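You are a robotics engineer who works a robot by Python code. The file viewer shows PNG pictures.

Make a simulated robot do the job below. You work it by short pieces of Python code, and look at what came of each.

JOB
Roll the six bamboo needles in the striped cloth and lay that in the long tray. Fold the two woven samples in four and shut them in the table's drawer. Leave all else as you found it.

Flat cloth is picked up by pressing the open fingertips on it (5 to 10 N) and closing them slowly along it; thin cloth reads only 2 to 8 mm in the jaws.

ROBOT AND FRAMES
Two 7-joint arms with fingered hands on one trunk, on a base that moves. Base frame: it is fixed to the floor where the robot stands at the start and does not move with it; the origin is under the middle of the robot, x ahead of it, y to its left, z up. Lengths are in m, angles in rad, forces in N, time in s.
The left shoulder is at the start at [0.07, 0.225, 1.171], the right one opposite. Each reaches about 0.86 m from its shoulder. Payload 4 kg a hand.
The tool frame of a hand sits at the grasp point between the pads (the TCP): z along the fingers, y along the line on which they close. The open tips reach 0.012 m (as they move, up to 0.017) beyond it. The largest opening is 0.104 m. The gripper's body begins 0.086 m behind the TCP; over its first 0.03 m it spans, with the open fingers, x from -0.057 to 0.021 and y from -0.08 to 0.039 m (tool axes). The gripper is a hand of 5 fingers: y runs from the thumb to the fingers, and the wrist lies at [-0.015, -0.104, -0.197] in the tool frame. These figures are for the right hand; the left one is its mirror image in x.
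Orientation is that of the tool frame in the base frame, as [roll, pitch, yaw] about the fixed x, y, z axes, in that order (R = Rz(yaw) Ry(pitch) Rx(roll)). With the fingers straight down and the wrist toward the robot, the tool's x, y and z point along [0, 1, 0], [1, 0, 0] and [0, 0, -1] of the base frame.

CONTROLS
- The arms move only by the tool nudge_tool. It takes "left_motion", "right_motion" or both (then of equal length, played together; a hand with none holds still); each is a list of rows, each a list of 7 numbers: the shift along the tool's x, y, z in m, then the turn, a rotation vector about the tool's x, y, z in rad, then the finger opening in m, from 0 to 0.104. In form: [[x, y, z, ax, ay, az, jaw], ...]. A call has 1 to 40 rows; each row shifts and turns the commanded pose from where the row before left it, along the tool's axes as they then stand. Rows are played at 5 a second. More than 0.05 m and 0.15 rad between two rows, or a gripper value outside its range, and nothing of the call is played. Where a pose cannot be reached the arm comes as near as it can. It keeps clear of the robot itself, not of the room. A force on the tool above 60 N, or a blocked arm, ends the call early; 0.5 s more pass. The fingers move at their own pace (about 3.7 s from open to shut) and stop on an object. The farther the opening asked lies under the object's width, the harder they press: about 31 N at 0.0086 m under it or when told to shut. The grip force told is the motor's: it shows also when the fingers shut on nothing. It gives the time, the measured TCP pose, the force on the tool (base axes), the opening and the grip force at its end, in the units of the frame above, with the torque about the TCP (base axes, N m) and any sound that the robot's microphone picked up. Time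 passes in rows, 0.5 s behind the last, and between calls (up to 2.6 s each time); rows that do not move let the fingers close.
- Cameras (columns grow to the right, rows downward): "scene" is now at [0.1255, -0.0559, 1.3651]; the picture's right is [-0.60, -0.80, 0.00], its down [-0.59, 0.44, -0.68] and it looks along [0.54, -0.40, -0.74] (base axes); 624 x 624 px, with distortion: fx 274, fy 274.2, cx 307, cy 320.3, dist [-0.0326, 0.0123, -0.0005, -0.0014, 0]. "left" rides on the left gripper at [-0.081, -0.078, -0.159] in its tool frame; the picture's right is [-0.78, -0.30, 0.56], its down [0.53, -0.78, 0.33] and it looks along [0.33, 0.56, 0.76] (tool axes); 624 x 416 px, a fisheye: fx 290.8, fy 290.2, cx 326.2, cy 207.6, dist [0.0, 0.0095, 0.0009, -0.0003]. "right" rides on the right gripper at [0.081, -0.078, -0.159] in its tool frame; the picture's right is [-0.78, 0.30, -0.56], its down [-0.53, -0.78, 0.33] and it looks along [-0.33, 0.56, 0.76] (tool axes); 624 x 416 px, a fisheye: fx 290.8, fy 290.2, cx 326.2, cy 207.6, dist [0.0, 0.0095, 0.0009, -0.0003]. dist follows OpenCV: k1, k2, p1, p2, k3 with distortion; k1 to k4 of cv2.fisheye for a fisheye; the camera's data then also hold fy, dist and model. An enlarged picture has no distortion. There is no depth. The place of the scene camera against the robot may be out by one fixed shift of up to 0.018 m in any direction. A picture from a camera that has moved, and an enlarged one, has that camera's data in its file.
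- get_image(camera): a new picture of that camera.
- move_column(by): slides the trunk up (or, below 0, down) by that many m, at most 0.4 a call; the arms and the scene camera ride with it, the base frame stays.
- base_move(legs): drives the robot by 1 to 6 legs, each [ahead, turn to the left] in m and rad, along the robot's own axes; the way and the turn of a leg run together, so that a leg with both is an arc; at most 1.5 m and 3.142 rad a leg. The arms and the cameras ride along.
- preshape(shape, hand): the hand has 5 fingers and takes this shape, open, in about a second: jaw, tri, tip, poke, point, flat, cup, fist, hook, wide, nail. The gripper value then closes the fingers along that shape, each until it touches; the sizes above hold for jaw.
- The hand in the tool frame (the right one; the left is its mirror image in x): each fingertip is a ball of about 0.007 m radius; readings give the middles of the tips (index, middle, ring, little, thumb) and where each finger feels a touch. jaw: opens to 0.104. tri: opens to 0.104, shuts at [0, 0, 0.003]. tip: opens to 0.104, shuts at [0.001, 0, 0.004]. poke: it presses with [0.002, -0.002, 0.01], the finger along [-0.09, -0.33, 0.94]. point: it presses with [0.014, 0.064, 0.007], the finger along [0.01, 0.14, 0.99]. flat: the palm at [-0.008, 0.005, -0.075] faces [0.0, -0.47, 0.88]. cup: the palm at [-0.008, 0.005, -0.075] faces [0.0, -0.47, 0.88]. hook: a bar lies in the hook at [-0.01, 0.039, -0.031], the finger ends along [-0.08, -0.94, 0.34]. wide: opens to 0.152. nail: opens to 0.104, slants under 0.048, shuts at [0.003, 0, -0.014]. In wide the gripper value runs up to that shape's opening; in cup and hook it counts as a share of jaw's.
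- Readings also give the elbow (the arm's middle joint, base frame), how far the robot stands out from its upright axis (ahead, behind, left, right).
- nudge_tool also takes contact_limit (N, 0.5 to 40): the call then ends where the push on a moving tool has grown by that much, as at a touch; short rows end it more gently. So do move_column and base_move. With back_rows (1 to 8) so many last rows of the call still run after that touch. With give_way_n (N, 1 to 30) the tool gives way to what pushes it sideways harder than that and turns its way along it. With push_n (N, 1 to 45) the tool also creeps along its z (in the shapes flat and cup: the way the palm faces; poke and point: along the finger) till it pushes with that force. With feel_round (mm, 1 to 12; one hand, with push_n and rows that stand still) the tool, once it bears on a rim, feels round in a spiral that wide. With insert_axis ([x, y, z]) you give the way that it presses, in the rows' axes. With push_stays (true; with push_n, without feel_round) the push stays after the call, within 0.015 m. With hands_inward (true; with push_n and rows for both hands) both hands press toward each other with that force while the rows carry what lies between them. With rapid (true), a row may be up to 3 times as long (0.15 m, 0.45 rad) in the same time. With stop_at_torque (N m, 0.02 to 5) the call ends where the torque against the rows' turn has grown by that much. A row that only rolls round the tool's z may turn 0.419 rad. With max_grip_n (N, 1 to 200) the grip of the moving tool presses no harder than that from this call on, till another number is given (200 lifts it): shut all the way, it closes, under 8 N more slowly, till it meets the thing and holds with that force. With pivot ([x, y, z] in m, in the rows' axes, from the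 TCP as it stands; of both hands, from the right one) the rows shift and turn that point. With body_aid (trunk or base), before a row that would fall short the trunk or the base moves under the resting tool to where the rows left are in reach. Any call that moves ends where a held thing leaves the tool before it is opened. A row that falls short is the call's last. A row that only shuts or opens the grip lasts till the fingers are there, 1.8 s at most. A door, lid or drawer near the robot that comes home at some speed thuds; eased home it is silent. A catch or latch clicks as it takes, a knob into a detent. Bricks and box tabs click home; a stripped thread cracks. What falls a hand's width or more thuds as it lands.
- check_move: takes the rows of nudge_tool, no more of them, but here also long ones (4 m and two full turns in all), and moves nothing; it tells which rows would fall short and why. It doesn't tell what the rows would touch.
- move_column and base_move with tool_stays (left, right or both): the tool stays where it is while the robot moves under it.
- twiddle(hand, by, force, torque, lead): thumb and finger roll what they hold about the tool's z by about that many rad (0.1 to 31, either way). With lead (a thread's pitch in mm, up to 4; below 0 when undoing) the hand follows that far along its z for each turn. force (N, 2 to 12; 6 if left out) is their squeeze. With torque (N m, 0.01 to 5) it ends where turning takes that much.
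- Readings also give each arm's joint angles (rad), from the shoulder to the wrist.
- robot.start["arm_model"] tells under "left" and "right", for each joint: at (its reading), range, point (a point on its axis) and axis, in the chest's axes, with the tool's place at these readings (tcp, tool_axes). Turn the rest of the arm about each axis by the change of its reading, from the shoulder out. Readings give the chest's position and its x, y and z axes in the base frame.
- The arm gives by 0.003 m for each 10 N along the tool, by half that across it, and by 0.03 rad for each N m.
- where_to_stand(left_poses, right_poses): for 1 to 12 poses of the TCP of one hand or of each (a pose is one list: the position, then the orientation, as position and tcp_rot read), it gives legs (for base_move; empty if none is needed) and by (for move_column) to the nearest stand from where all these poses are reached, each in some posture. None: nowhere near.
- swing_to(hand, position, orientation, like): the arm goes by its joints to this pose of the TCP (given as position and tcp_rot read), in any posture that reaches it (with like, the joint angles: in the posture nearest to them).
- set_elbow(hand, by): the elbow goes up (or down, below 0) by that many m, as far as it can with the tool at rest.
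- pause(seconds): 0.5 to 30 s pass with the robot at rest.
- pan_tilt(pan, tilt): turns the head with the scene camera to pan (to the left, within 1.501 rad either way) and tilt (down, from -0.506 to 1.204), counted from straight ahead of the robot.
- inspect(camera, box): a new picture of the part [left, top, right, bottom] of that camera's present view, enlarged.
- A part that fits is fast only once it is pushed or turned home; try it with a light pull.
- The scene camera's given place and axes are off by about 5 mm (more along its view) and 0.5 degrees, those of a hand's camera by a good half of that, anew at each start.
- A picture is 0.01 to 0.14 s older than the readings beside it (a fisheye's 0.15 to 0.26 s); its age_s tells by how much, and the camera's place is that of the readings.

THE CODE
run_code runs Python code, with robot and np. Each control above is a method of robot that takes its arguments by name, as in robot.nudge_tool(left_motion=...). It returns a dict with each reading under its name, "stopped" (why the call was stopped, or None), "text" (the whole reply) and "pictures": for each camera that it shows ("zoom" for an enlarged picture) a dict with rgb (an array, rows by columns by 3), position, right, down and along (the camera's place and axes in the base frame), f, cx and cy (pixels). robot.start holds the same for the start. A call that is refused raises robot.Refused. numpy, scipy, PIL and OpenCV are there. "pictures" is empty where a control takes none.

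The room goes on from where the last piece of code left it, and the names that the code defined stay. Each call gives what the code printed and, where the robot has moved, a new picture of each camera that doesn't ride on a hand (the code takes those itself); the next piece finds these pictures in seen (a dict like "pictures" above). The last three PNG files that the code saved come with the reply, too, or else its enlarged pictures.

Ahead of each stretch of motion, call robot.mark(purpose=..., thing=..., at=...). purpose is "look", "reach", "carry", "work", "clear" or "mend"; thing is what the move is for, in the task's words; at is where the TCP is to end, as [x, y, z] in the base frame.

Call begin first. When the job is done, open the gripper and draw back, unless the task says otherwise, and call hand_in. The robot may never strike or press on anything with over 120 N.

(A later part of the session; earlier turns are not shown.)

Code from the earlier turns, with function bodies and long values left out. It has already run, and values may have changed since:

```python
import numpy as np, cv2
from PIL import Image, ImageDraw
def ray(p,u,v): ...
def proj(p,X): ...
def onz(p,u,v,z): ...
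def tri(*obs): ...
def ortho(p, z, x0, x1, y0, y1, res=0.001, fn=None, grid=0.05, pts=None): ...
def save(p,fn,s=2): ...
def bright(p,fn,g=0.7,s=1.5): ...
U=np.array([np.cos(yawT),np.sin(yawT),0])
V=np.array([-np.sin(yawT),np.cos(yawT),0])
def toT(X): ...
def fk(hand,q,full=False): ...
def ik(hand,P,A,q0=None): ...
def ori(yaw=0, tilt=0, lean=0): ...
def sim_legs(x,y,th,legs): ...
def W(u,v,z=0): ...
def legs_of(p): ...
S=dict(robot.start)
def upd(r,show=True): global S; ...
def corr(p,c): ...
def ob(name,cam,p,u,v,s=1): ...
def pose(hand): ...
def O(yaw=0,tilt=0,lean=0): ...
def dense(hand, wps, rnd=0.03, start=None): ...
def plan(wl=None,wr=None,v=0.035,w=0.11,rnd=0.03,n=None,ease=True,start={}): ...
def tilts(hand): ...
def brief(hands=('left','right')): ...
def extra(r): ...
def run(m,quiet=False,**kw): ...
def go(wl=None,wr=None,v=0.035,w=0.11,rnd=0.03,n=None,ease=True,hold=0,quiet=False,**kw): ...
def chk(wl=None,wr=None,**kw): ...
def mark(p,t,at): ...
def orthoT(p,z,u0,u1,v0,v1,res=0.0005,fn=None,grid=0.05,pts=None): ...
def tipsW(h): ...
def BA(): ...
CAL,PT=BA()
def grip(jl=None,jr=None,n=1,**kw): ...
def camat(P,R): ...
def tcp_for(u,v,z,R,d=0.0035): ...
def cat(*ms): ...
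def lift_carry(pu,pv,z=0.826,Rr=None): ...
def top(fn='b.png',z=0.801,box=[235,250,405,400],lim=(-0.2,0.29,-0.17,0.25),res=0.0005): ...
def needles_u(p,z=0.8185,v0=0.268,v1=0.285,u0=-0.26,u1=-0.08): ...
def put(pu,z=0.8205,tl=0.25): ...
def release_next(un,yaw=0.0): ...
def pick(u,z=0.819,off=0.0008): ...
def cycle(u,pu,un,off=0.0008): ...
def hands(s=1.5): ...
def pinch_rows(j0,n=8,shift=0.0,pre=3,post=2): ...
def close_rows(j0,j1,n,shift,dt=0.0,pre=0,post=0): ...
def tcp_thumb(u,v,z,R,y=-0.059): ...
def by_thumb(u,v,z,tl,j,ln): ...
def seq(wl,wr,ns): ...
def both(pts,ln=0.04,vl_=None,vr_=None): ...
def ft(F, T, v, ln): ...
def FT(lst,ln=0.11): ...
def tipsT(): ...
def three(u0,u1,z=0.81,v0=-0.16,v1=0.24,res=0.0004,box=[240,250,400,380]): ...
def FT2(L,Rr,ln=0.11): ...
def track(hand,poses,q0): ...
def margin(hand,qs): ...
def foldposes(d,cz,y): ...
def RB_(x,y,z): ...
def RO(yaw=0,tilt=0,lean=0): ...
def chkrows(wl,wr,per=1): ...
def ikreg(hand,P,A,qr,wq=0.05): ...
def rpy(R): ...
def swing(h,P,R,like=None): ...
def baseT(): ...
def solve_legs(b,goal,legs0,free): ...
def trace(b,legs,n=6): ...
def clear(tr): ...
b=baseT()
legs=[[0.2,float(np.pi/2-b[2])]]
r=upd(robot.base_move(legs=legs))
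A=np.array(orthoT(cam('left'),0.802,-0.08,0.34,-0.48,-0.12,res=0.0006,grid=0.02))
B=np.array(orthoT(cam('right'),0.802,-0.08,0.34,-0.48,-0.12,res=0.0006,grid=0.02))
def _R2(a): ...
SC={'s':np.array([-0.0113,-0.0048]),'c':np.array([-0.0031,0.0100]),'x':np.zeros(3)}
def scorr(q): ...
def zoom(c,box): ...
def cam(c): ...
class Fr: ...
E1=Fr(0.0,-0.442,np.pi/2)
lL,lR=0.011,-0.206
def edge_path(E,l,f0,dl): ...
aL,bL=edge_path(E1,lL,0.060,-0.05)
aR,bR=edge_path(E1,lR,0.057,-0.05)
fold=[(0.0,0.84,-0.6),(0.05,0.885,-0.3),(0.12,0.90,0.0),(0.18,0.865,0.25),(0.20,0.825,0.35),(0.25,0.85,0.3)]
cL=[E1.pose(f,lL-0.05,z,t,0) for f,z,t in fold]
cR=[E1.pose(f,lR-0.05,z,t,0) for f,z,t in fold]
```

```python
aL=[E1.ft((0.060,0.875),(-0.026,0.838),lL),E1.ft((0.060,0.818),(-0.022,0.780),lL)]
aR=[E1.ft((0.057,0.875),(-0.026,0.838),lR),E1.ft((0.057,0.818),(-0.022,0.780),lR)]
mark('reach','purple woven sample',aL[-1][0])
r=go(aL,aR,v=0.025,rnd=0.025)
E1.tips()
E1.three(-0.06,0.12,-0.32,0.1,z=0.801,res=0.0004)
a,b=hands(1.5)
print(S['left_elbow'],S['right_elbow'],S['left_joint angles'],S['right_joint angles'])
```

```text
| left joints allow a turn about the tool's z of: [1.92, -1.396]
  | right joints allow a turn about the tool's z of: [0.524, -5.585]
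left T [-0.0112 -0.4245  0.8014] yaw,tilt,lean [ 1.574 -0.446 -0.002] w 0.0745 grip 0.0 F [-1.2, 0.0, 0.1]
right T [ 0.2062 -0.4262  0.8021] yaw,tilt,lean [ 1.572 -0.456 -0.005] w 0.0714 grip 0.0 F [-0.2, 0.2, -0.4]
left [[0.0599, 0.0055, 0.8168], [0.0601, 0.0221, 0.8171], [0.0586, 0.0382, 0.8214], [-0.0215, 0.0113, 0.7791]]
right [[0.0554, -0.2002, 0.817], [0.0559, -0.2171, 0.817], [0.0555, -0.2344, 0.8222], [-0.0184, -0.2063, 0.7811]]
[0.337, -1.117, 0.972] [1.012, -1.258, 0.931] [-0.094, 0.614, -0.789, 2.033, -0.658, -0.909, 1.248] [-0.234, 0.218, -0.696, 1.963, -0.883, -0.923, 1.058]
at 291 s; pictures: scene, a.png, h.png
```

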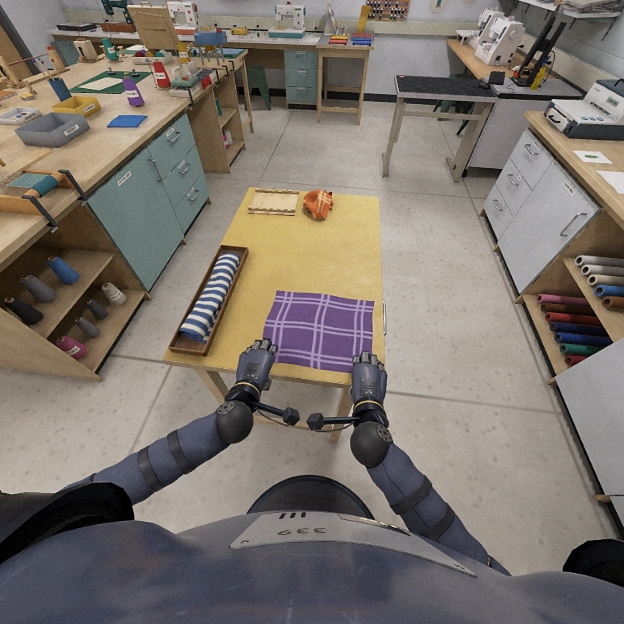

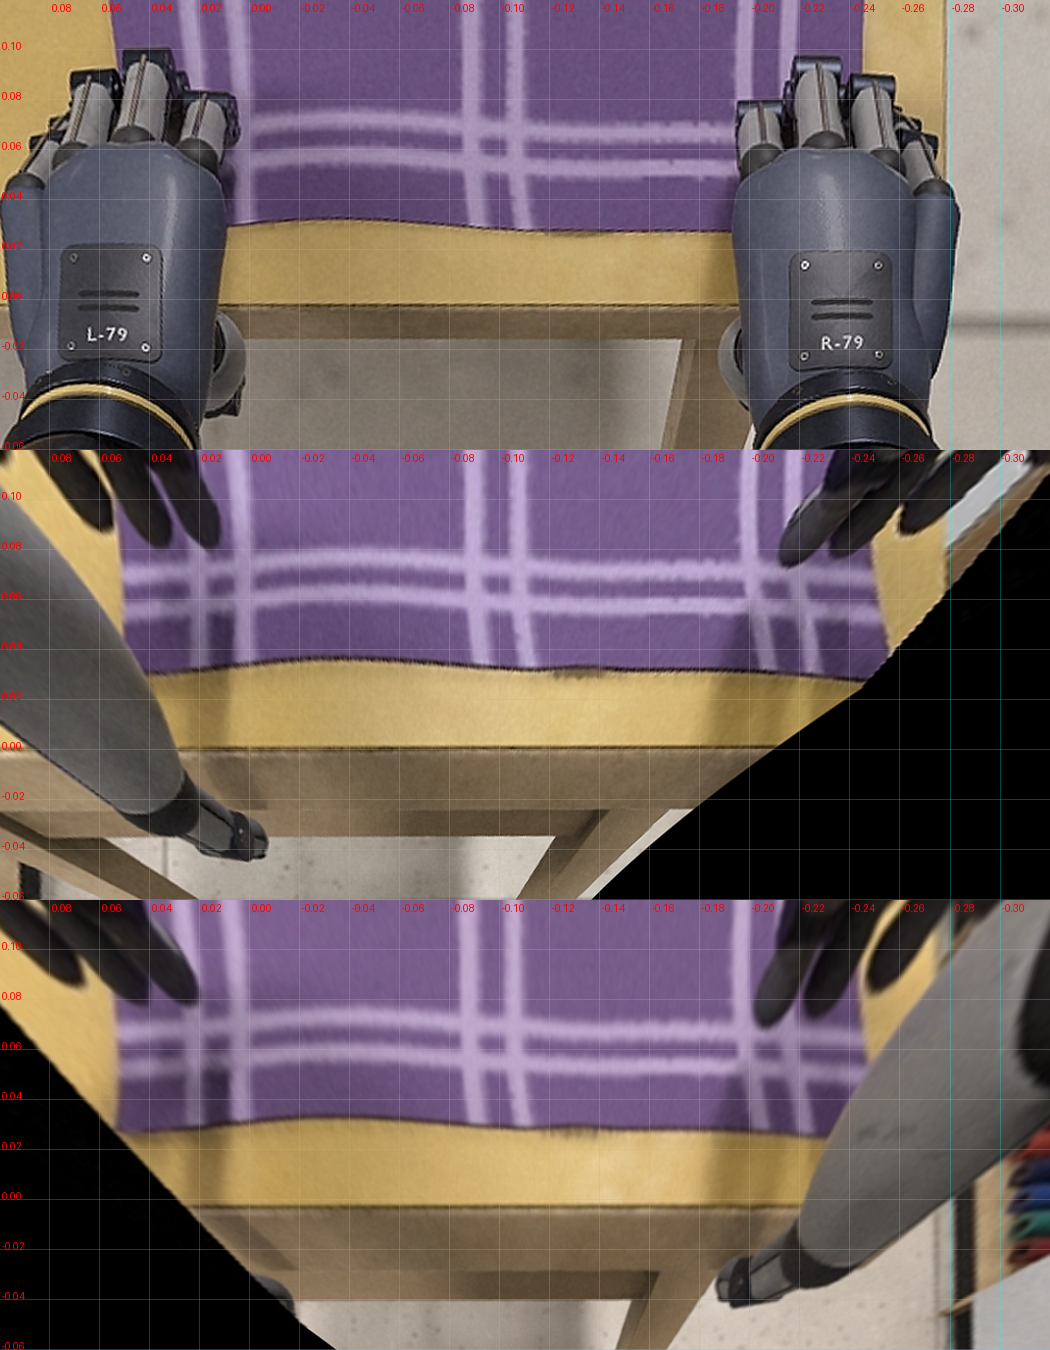

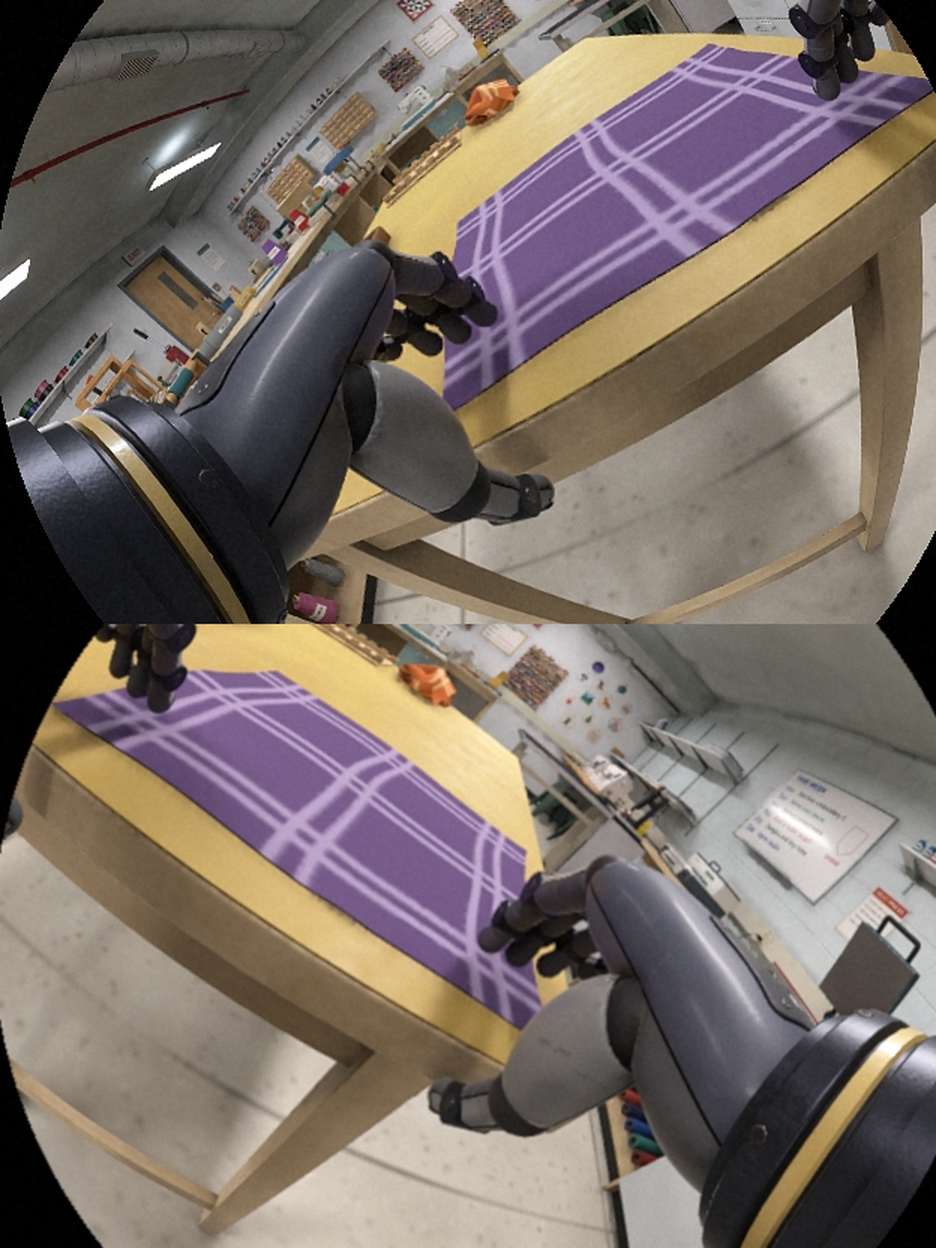

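```python
E1=Fr(0.0,-0.444,np.pi/2)
wl=[E1.ft((0.062,0.8085),(-0.018,0.772),lL)]; wr=[E1.ft((0.059,0.8085),(-0.018,0.772),lR)]
m=seq(wl,wr,[4])
for k in m: m[k]+=[[0,0,0,0,0,0,m[k][-1][6]]]*2
r=run(m,max_grip_n=20)
E1.tips()
```

```text
| left_mean force: [-1.32, -0.34, 0.17]
  | right_mean force: [0.23, -0.59, -1.26]
  | left joints allow a turn about the tool's z of: [1.745, -1.396]
  | right joints allow a turn about the tool's z of: [0.524, -5.585]
left T [-0.0108 -0.4233  0.7938] yaw,tilt,lean [ 1.567 -0.438  0.003] w 0.0721 grip 0.1 F [-1.6, -0.7, 0.3]
right T [ 0.2055 -0.4246  0.7933] yaw,tilt,lean [ 1.572 -0.454  0.005] w 0.0742 grip 0.1 F [0.2, -0.5, -1.2]
left [[0.0611, 0.004, 0.8085], [0.0626, 0.0222, 0.8087], [0.0603, 0.0375, 0.8129], [-0.0185, 0.0112, 0.7718]]
right [[0.059, -0.1997, 0.8082], [0.0589, -0.2161, 0.8075], [0.0583, -0.2325, 0.8116], [-0.0182, -0.2053, 0.7705]]
at 292 s; pictures: scene
```

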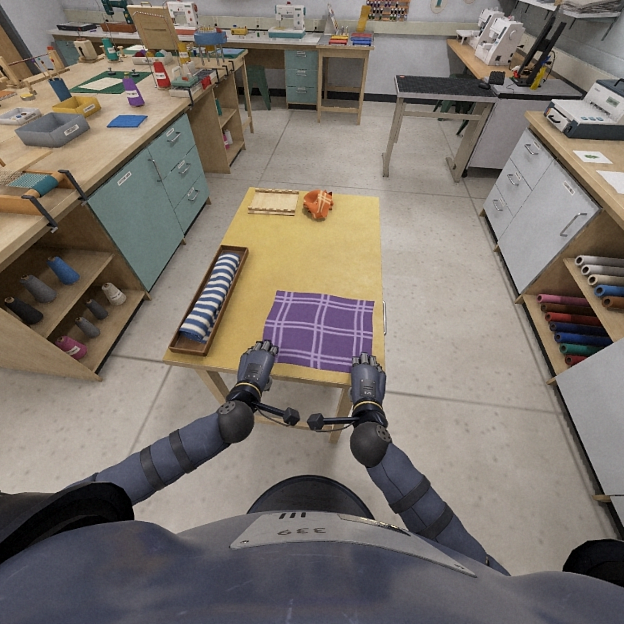

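```python
zF=0.8067
wl=[E1.ft((0.062,zF),(-0.018,0.772),lL),E1.ft((0.045,zF),(-0.016,0.776),lL-0.018)]
wr=[E1.ft((0.059,zF),(-0.018,0.772),lR),E1.ft((0.043,zF),(-0.016,0.776),lR-0.018)]
mark('work','purple woven sample',E1.P(-0.009,lL-0.05,0.805))
m=seq(wl,wr,[2,6])
r=run(m,max_grip_n=20)
E1.tips()
E1.three(-0.06,0.32,-0.32,0.1,z=0.802,res=0.0006,cams=('scene',))
a,b=hands(1.5)
```

```text
| left joints allow a turn about the tool's z of: [1.92, -1.396]
  | right joints allow a turn about the tool's z of: [0.698, -5.585]
left T [ 0.0068 -0.431   0.7953] yaw,tilt,lean [ 1.571 -0.484  0.   ] w 0.0528 grip 0.1 F [-1.9, 2.1, 1.8]
right T [ 0.2247 -0.4328  0.7947] yaw,tilt,lean [ 1.566 -0.5    0.   ] w 0.05 grip 0.0 F [-0.4, 0.0, 2.4]
left [[0.045, -0.0125, 0.8076], [0.0455, 0.0041, 0.8076], [0.0423, 0.0215, 0.8106], [-0.0147, -0.0073, 0.7771]]
right [[0.0416, -0.2197, 0.8066], [0.0426, -0.2356, 0.8064], [0.0397, -0.2532, 0.8104], [-0.015, -0.2242, 0.7764]]
at 294 s; pictures: scene, a.png, h.png
```

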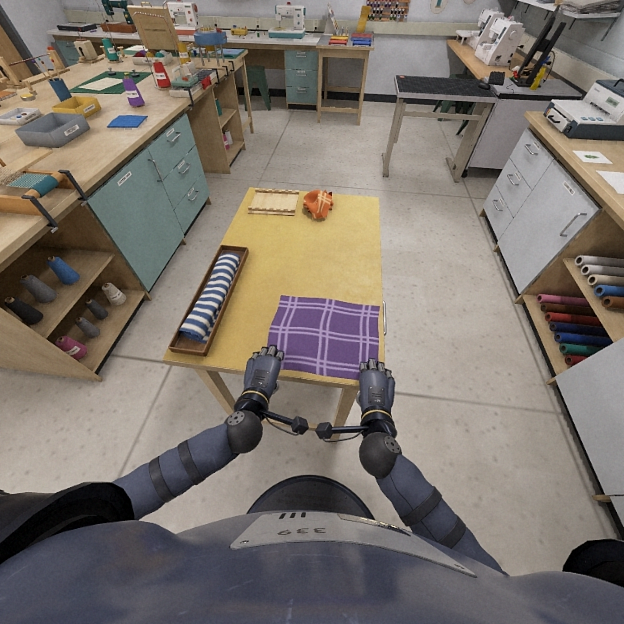

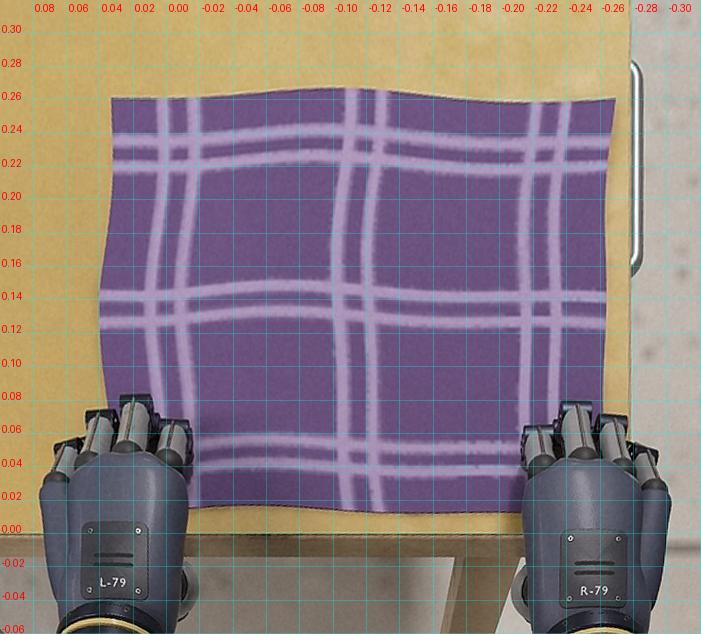

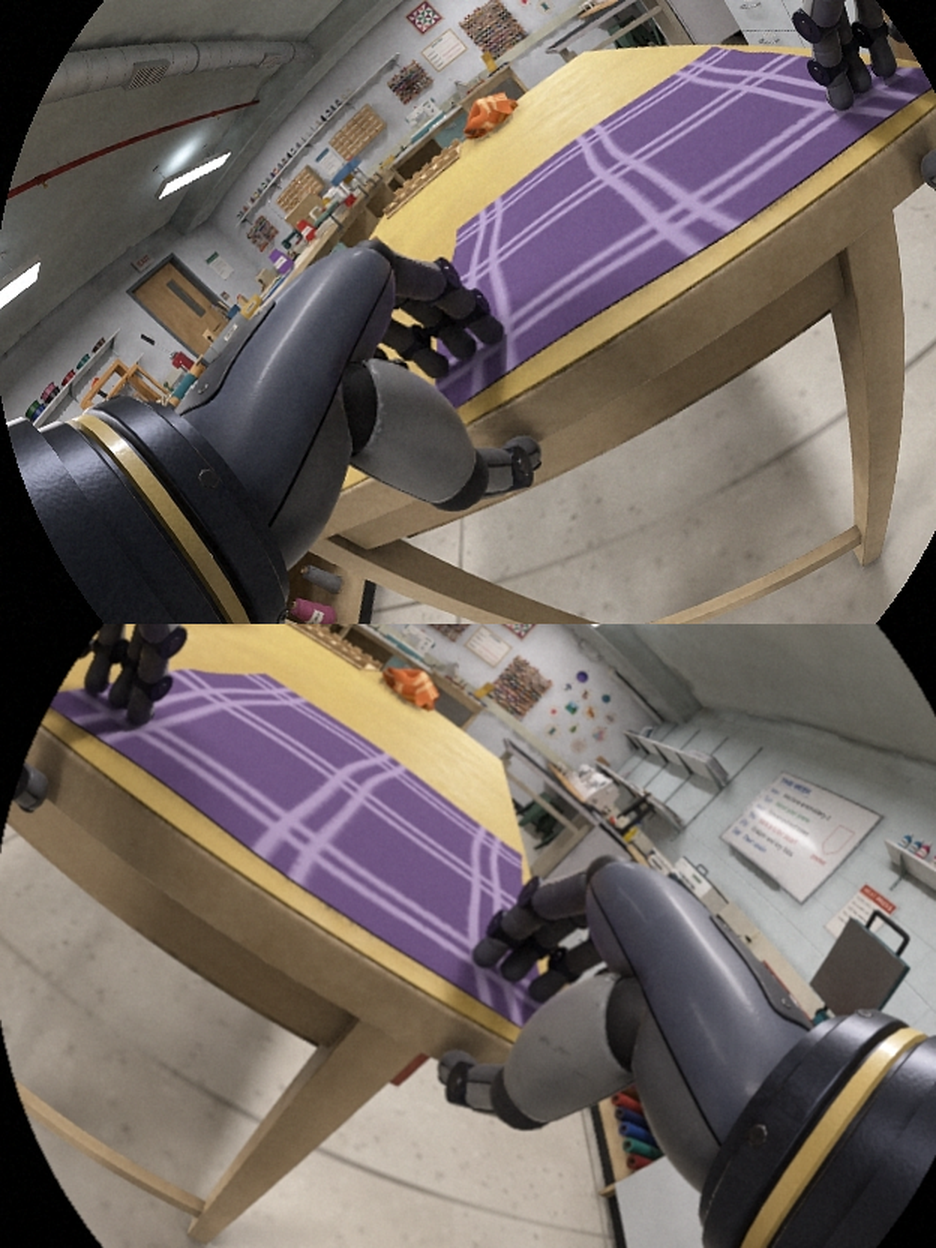

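```python
def rest(l): return [E1.ft((0.025,zF),(-0.015,0.781),l-0.042),E1.ft((0.008,zF+0.0005),(-0.014,0.788),l-0.056),E1.ft((-0.003,zF+0.0015),(-0.014,0.798),l-0.056)]
wl,wr=rest(lL),rest(lR)
wl[-1]=(wl[-1][0],wl[-1][1],0.0); wr[-1]=(wr[-1][0],wr[-1][1],0.0)
m=seq(wl,wr,[6,6,5])
for k in m: m[k]+=[[0,0,0,0,0,0,0.0]]*2
r=run(m,max_grip_n=20)
E1.tips()
E1.three(-0.06,0.32,-0.34,0.08,z=0.802,res=0.0006,cams=('scene',))
a,b=hands(1.5)
```

```text
| left_mean force: [-2.14, 1.01, 0.83]
  | right_mean force: [0.39, 0.69, -0.27]
  | left joints allow a turn about the tool's z of: [5.061, -1.396]
  | right joints allow a turn about the tool's z of: [1.047, -5.061]
left T [ 0.0451 -0.4546  0.8048] yaw,tilt,lean [ 1.571 -0.779  0.004] w 0.0056 grip 19.6 F [-2.0, 0.9, 1.0]
right T [ 0.262  -0.454   0.8052] yaw,tilt,lean [ 1.578 -0.779  0.   ] w 0.0056 grip 20.4 F [0.4, 0.6, -0.2]
left [[0.0004, -0.0498, 0.8102], [-0.0045, -0.0336, 0.8085], [-0.0059, -0.0187, 0.8084], [-0.0119, -0.0467, 0.8041]]
right [[0.0005, -0.2557, 0.8103], [-0.0015, -0.2714, 0.8089], [-0.0065, -0.2894, 0.8092], [-0.0115, -0.261, 0.805]]
at 299 s; pictures: scene, a.png, h.png
```

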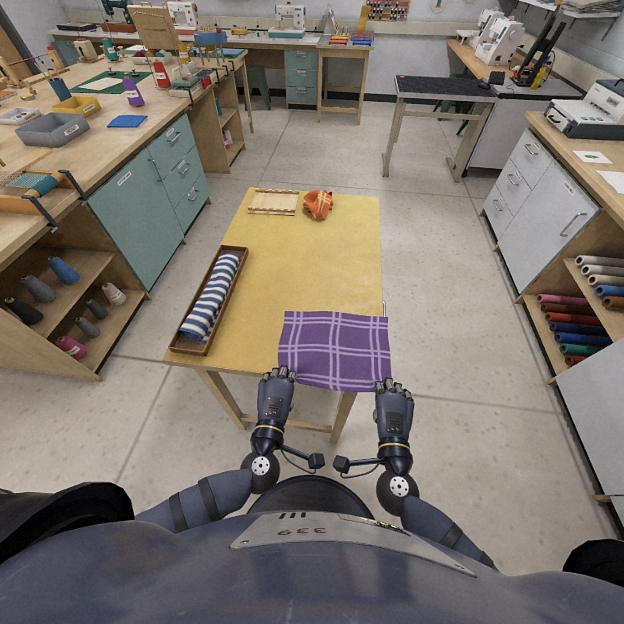

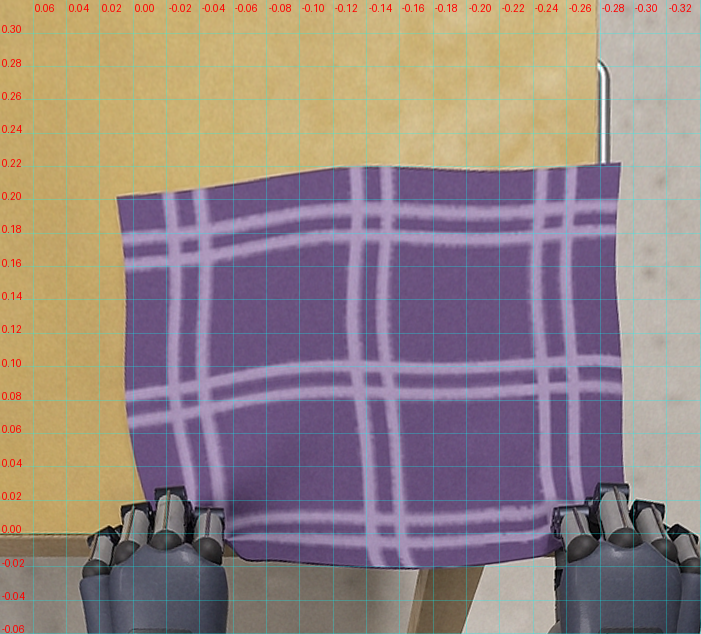

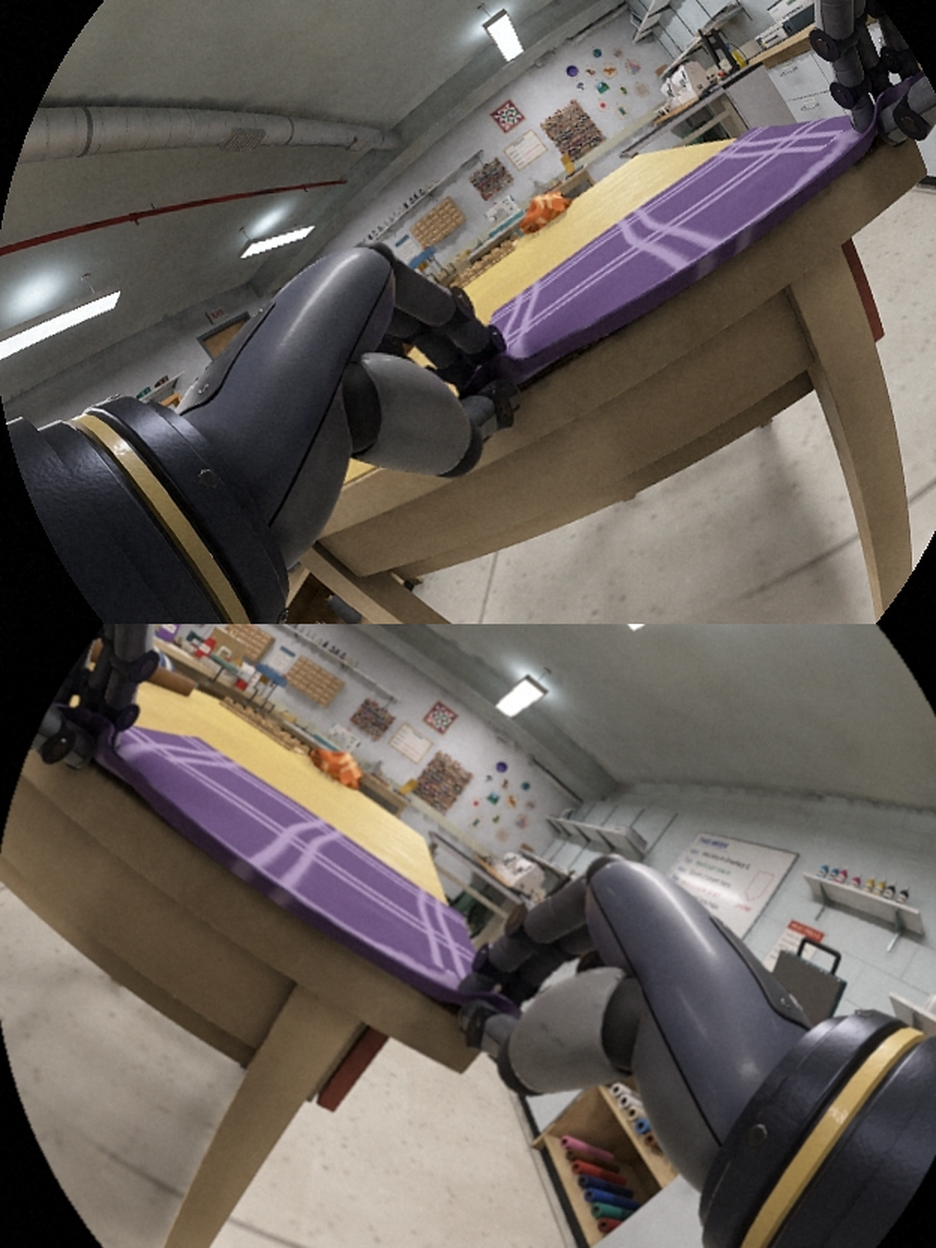

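```python
def zz(lst,fn='z.png',s=0.75):
    I=[zoom(c,b) for c,b in lst]; ims=[Image.fromarray(p['rgb']) for p in I]
    ims=[i.resize((int(620*i.width/max(i.width,i.height)),int(620*i.height/max(i.width,i.height))),Image.LANCZOS) for i in ims]
    n=len(ims); cols=2 if n>1 else 1; rows=(n+1)//2
    G=Image.new('RGB',(620*cols,620*rows))
    for k,i in enumerate(ims): G.paste(i,(620*(k%2),620*(k//2)))
    G.save(fn); return I
I=zz([('left',[260,190,380,310]),('right',[260,200,380,320]),('right',[10,30,130,150]),('left',[504,20,624,140])])
```

```text
at 299 s; pictures: z.png
```

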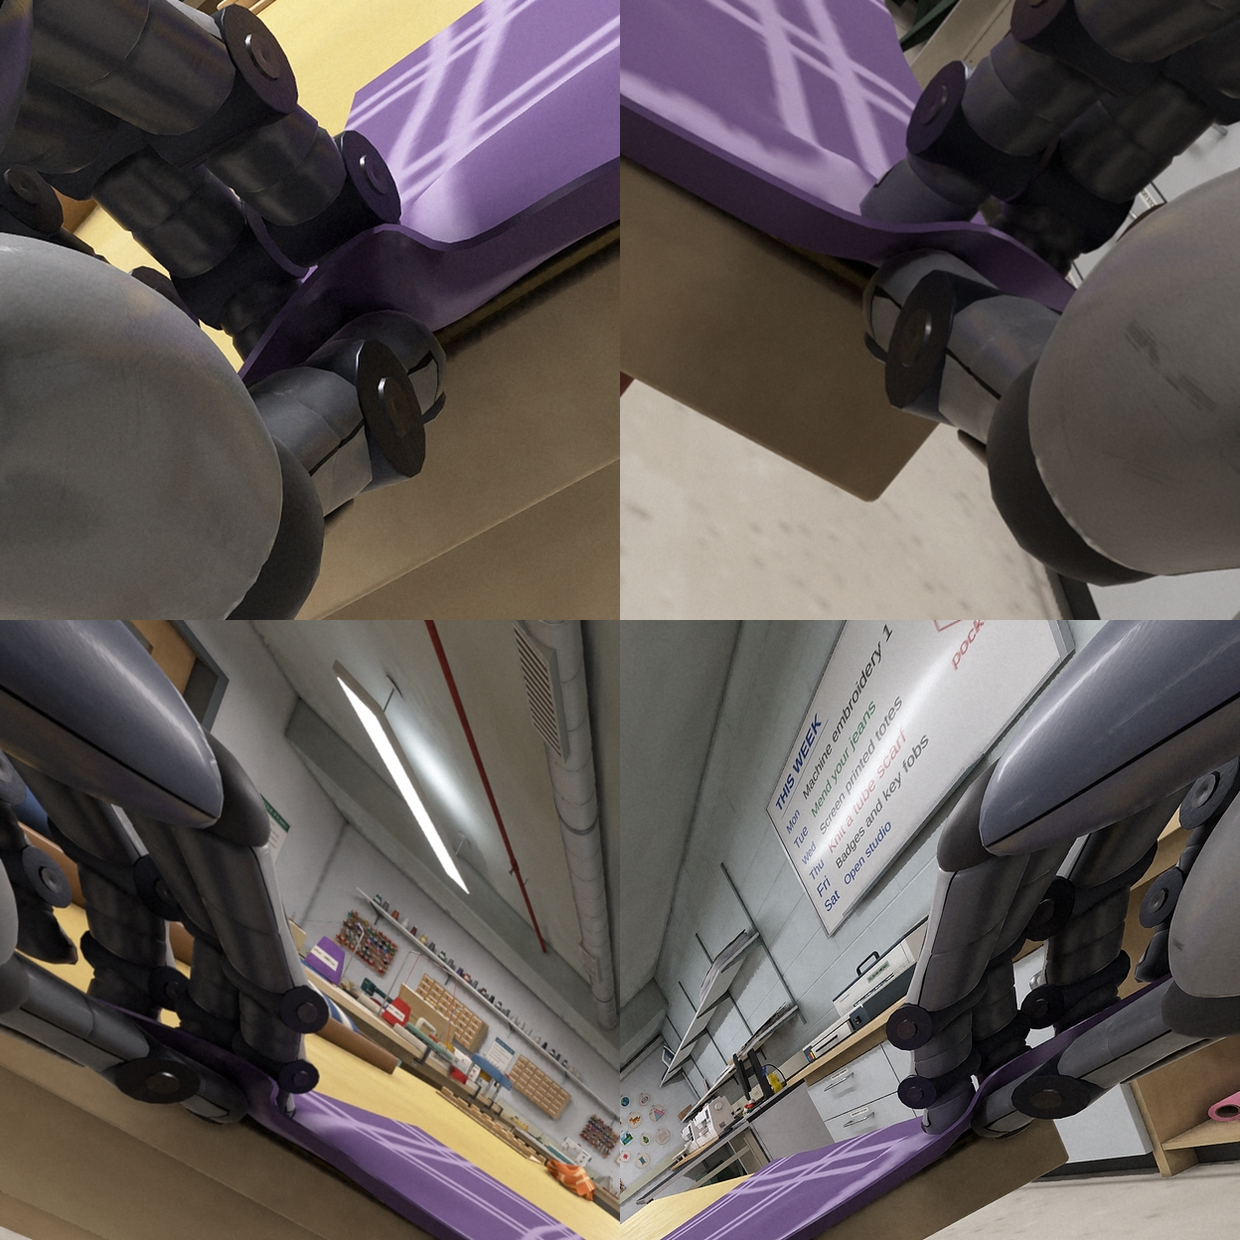

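```python
def arc(E,lst,l0,l1,k=1.0,j=0,ln=0):
    n=len(lst); return [E.pose(f*k,l0+(l1-l0)*(i+1)/n,z,t,j,ln) for i,(f,z,t) in enumerate(lst)]
fold=[(-0.003,0.835,-0.6),(0.04,0.875,-0.25),(0.10,0.893,0.08),(0.155,0.872,0.3),(0.178,0.845,0.38)]
wl=arc(E1,fold,-0.045,-0.035,0.94); wr=arc(E1,fold,-0.262,-0.255,1.03)
c=robot.check_move(**plan(wl,wr,v=0.016,w=0.08)); print(c['text'][:300])
mark('work','purple woven sample',E1.P(0.185,-0.035,0.825))
if c['text'].startswith('every'):
    r=go(wl,wr,v=0.016,w=0.08,rnd=0.02)
E1.tips()
E1.three(0.02,0.28,-0.34,0.06,z=0.802,res=0.0005)
a,b=hands(1.5)
```

```text
every row is in reach
left fingertips at the last pose, as now bent (base frame): [[0.722, -0.634, 0.837], [0.706, -0.634, 0.841], [0.69, -0.631, 0.843], [0.676, -0.623, 0.854], [0.718, -0.642, 0.846]]
right fingertips at the last pose, as now bent (base frame): [[0.932, -0.655, 0.838], [0.948, -0.6
  | left joints allow a turn about the tool's z of: [1.396, -1.396]
  | right joints allow a turn about the tool's z of: [1.396, -1.571]
left T [ 0.0352 -0.2769  0.8457] yaw,tilt,lean [ 1.575  0.376 -0.006] w 0.0028 grip 19.7 F [2.2, -0.9, 0.0]
right T [ 0.2555 -0.2605  0.8453] yaw,tilt,lean [ 1.569  0.377 -0.003] w 0.0024 grip 20.2 F [-1.9, 0.0, -0.6]
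left [[0.1756, -0.0431, 0.837], [0.1713, -0.0236, 0.8408], [0.1694, -0.008, 0.8447], [0.1663, -0.0377, 0.8459]]
right [[0.1891, -0.2483, 0.8388], [0.1884, -0.2658, 0.8405], [0.1859, -0.283, 0.8444], [0.183, -0.2557, 0.846]]
at 303 s; pictures: scene, a.png, h.png
```

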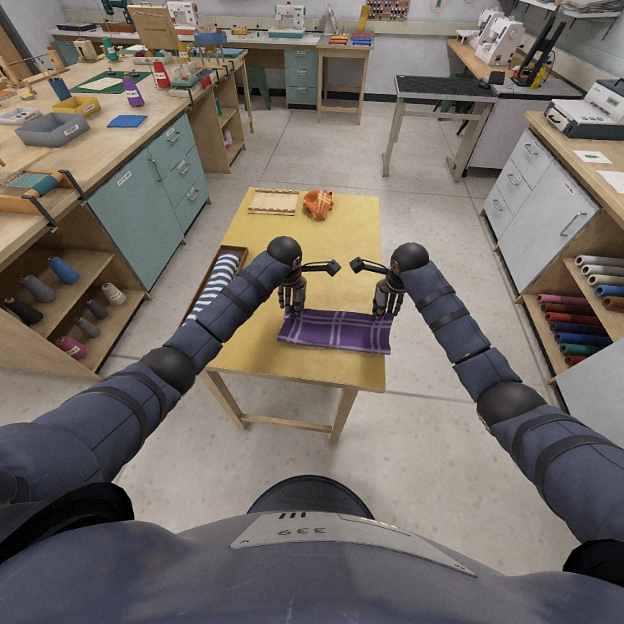

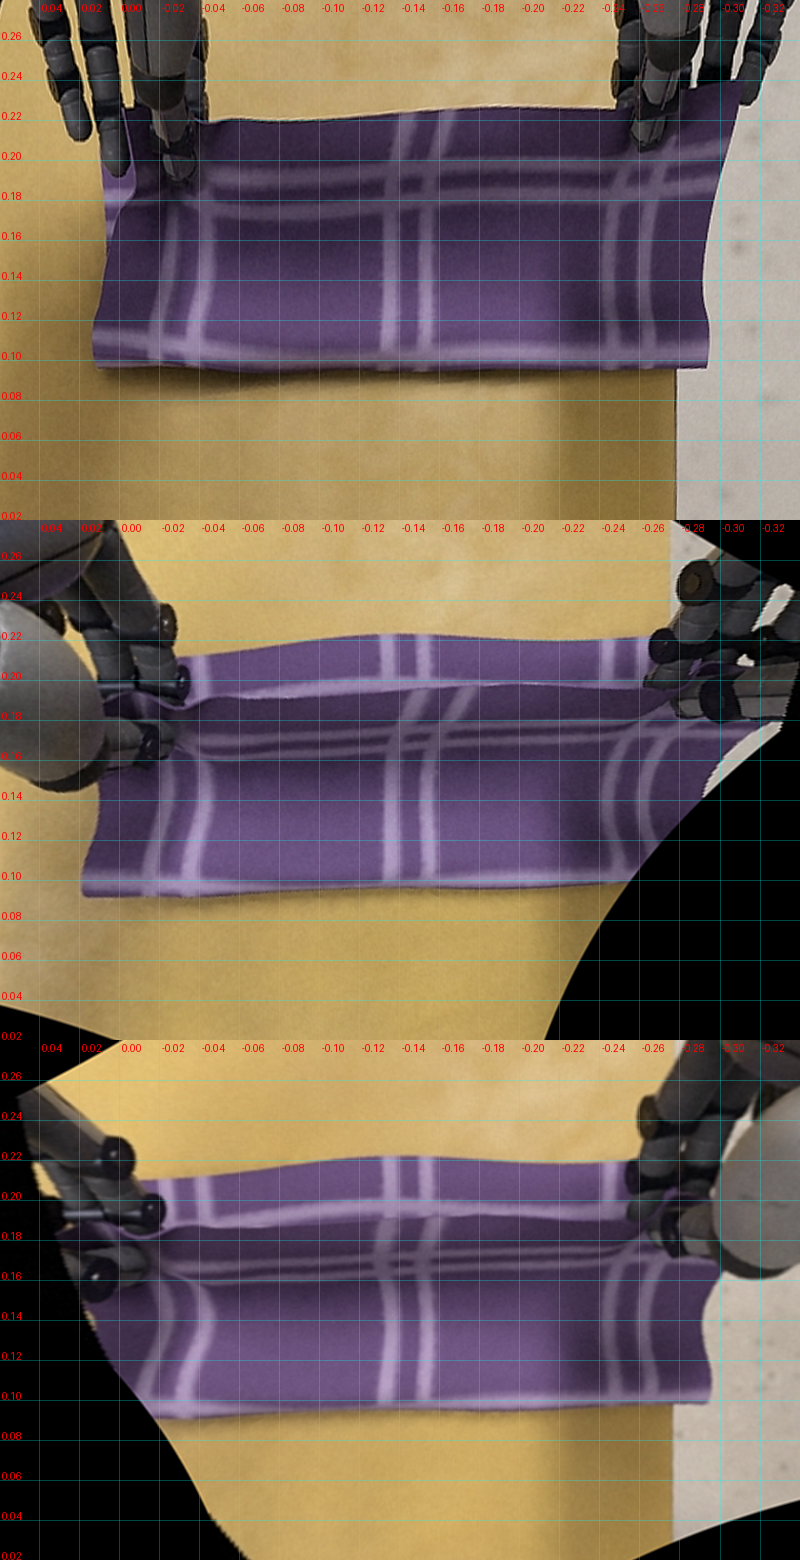

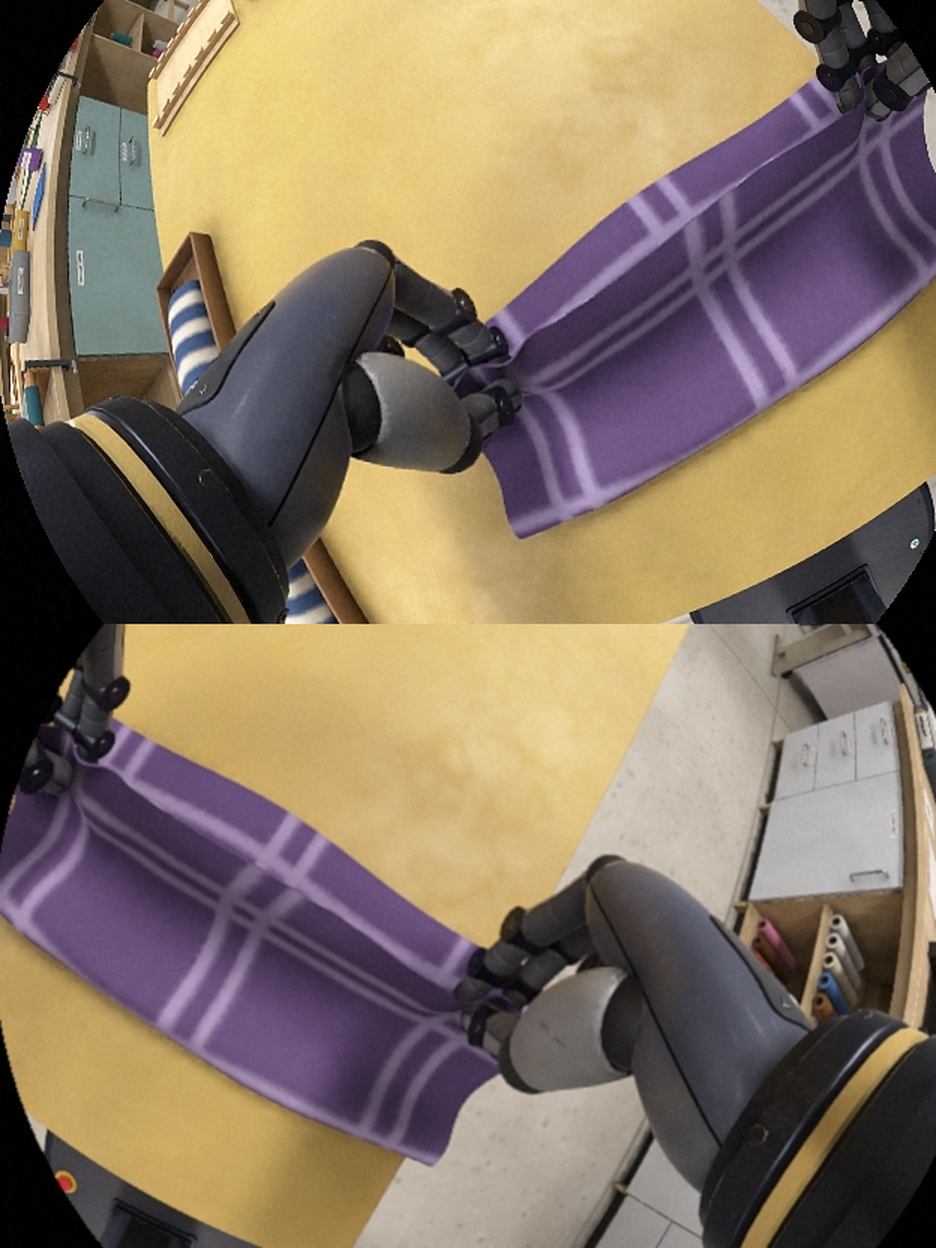

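```python
fl,fr=0.187,0.203
wl=[E1.pose(fl,-0.035,0.822,0.42,0)]; wr=[E1.pose(fr,-0.255,0.822,0.42,0)]
def rel(E,f,l): return [E.ft((f+0.024,0.814),(f-0.004,0.823),l),E.ft((f+0.058,0.816),(f+0.012,0.822),l),E.ft((f+0.075,0.85),(f+0.022,0.852),l)]
wl+=rel(E1,fl,-0.035); wr+=rel(E1,fr,-0.255)
m=seq(wl,wr,[4,4,5,3])
c=robot.check_move(**m); print(c['text'][:300])
if c['text'].startswith('every'):
    r=run(seq(wl[:1],wr[:1],[4]))
    mark('clear','purple woven sample',wl[-1][0])
    r=run(seq(wl[1:],wr[1:],[4,5,3]))
E1.tips()
E1.three(0.02,0.28,-0.34,0.06,z=0.803,res=0.0005)
a,b=hands(1.5)
```

```text
every row is in reach
left fingertips at the last pose, as now bent (base frame): [[0.737, -0.564, 0.848], [0.718, -0.567, 0.851], [0.702, -0.566, 0.854], [0.688, -0.561, 0.866], [0.731, -0.575, 0.854]]
right fingertips at the last pose, as now bent (base frame): [[0.943, -0.589, 0.85], [0.96, -0.59
  | left joints allow a turn about the tool's z of: [1.047, -1.047]
  | right joints allow a turn about the tool's z of: [1.047, -1.222]
left T [ 0.0344 -0.2574  0.8223] yaw,tilt,lean [1.566 0.423 0.   ] w 0.0024 grip 20.4 F [2.6, -0.9, -0.5]
right T [ 0.2549 -0.2408  0.8215] yaw,tilt,lean [1.566 0.421 0.   ] w 0.0024 grip 20.1 F [-2.0, -0.3, -1.1]
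  | left joints allow a turn about the tool's z of: [1.571, -1.396]
  | right joints allow a turn about the tool's z of: [1.396, -1.571]
left T [ 0.035  -0.2087  0.8534] yaw,tilt,lean [1.573 0.02  0.003] w 0.0367 grip 0.0 F [-0.5, -0.3, -0.2]
right T [ 0.2548 -0.1928  0.8549] yaw,tilt,lean [1.569 0.021 0.007] w 0.0371 grip 0.0 F [0.3, 0.3, -0.3]
left [[0.2611, -0.0403, 0.8488], [0.2623, -0.0232, 0.8483], [0.262, -0.0069, 0.8524], [0.2085, -0.0349, 0.8504]]
right [[0.2764, -0.249, 0.8502], [0.2773, -0.2655, 0.8507], [0.2773, -0.2834, 0.8545], [0.2255, -0.2552, 0.8524]]
at 307 s; pictures: scene, a.png, h.png
```

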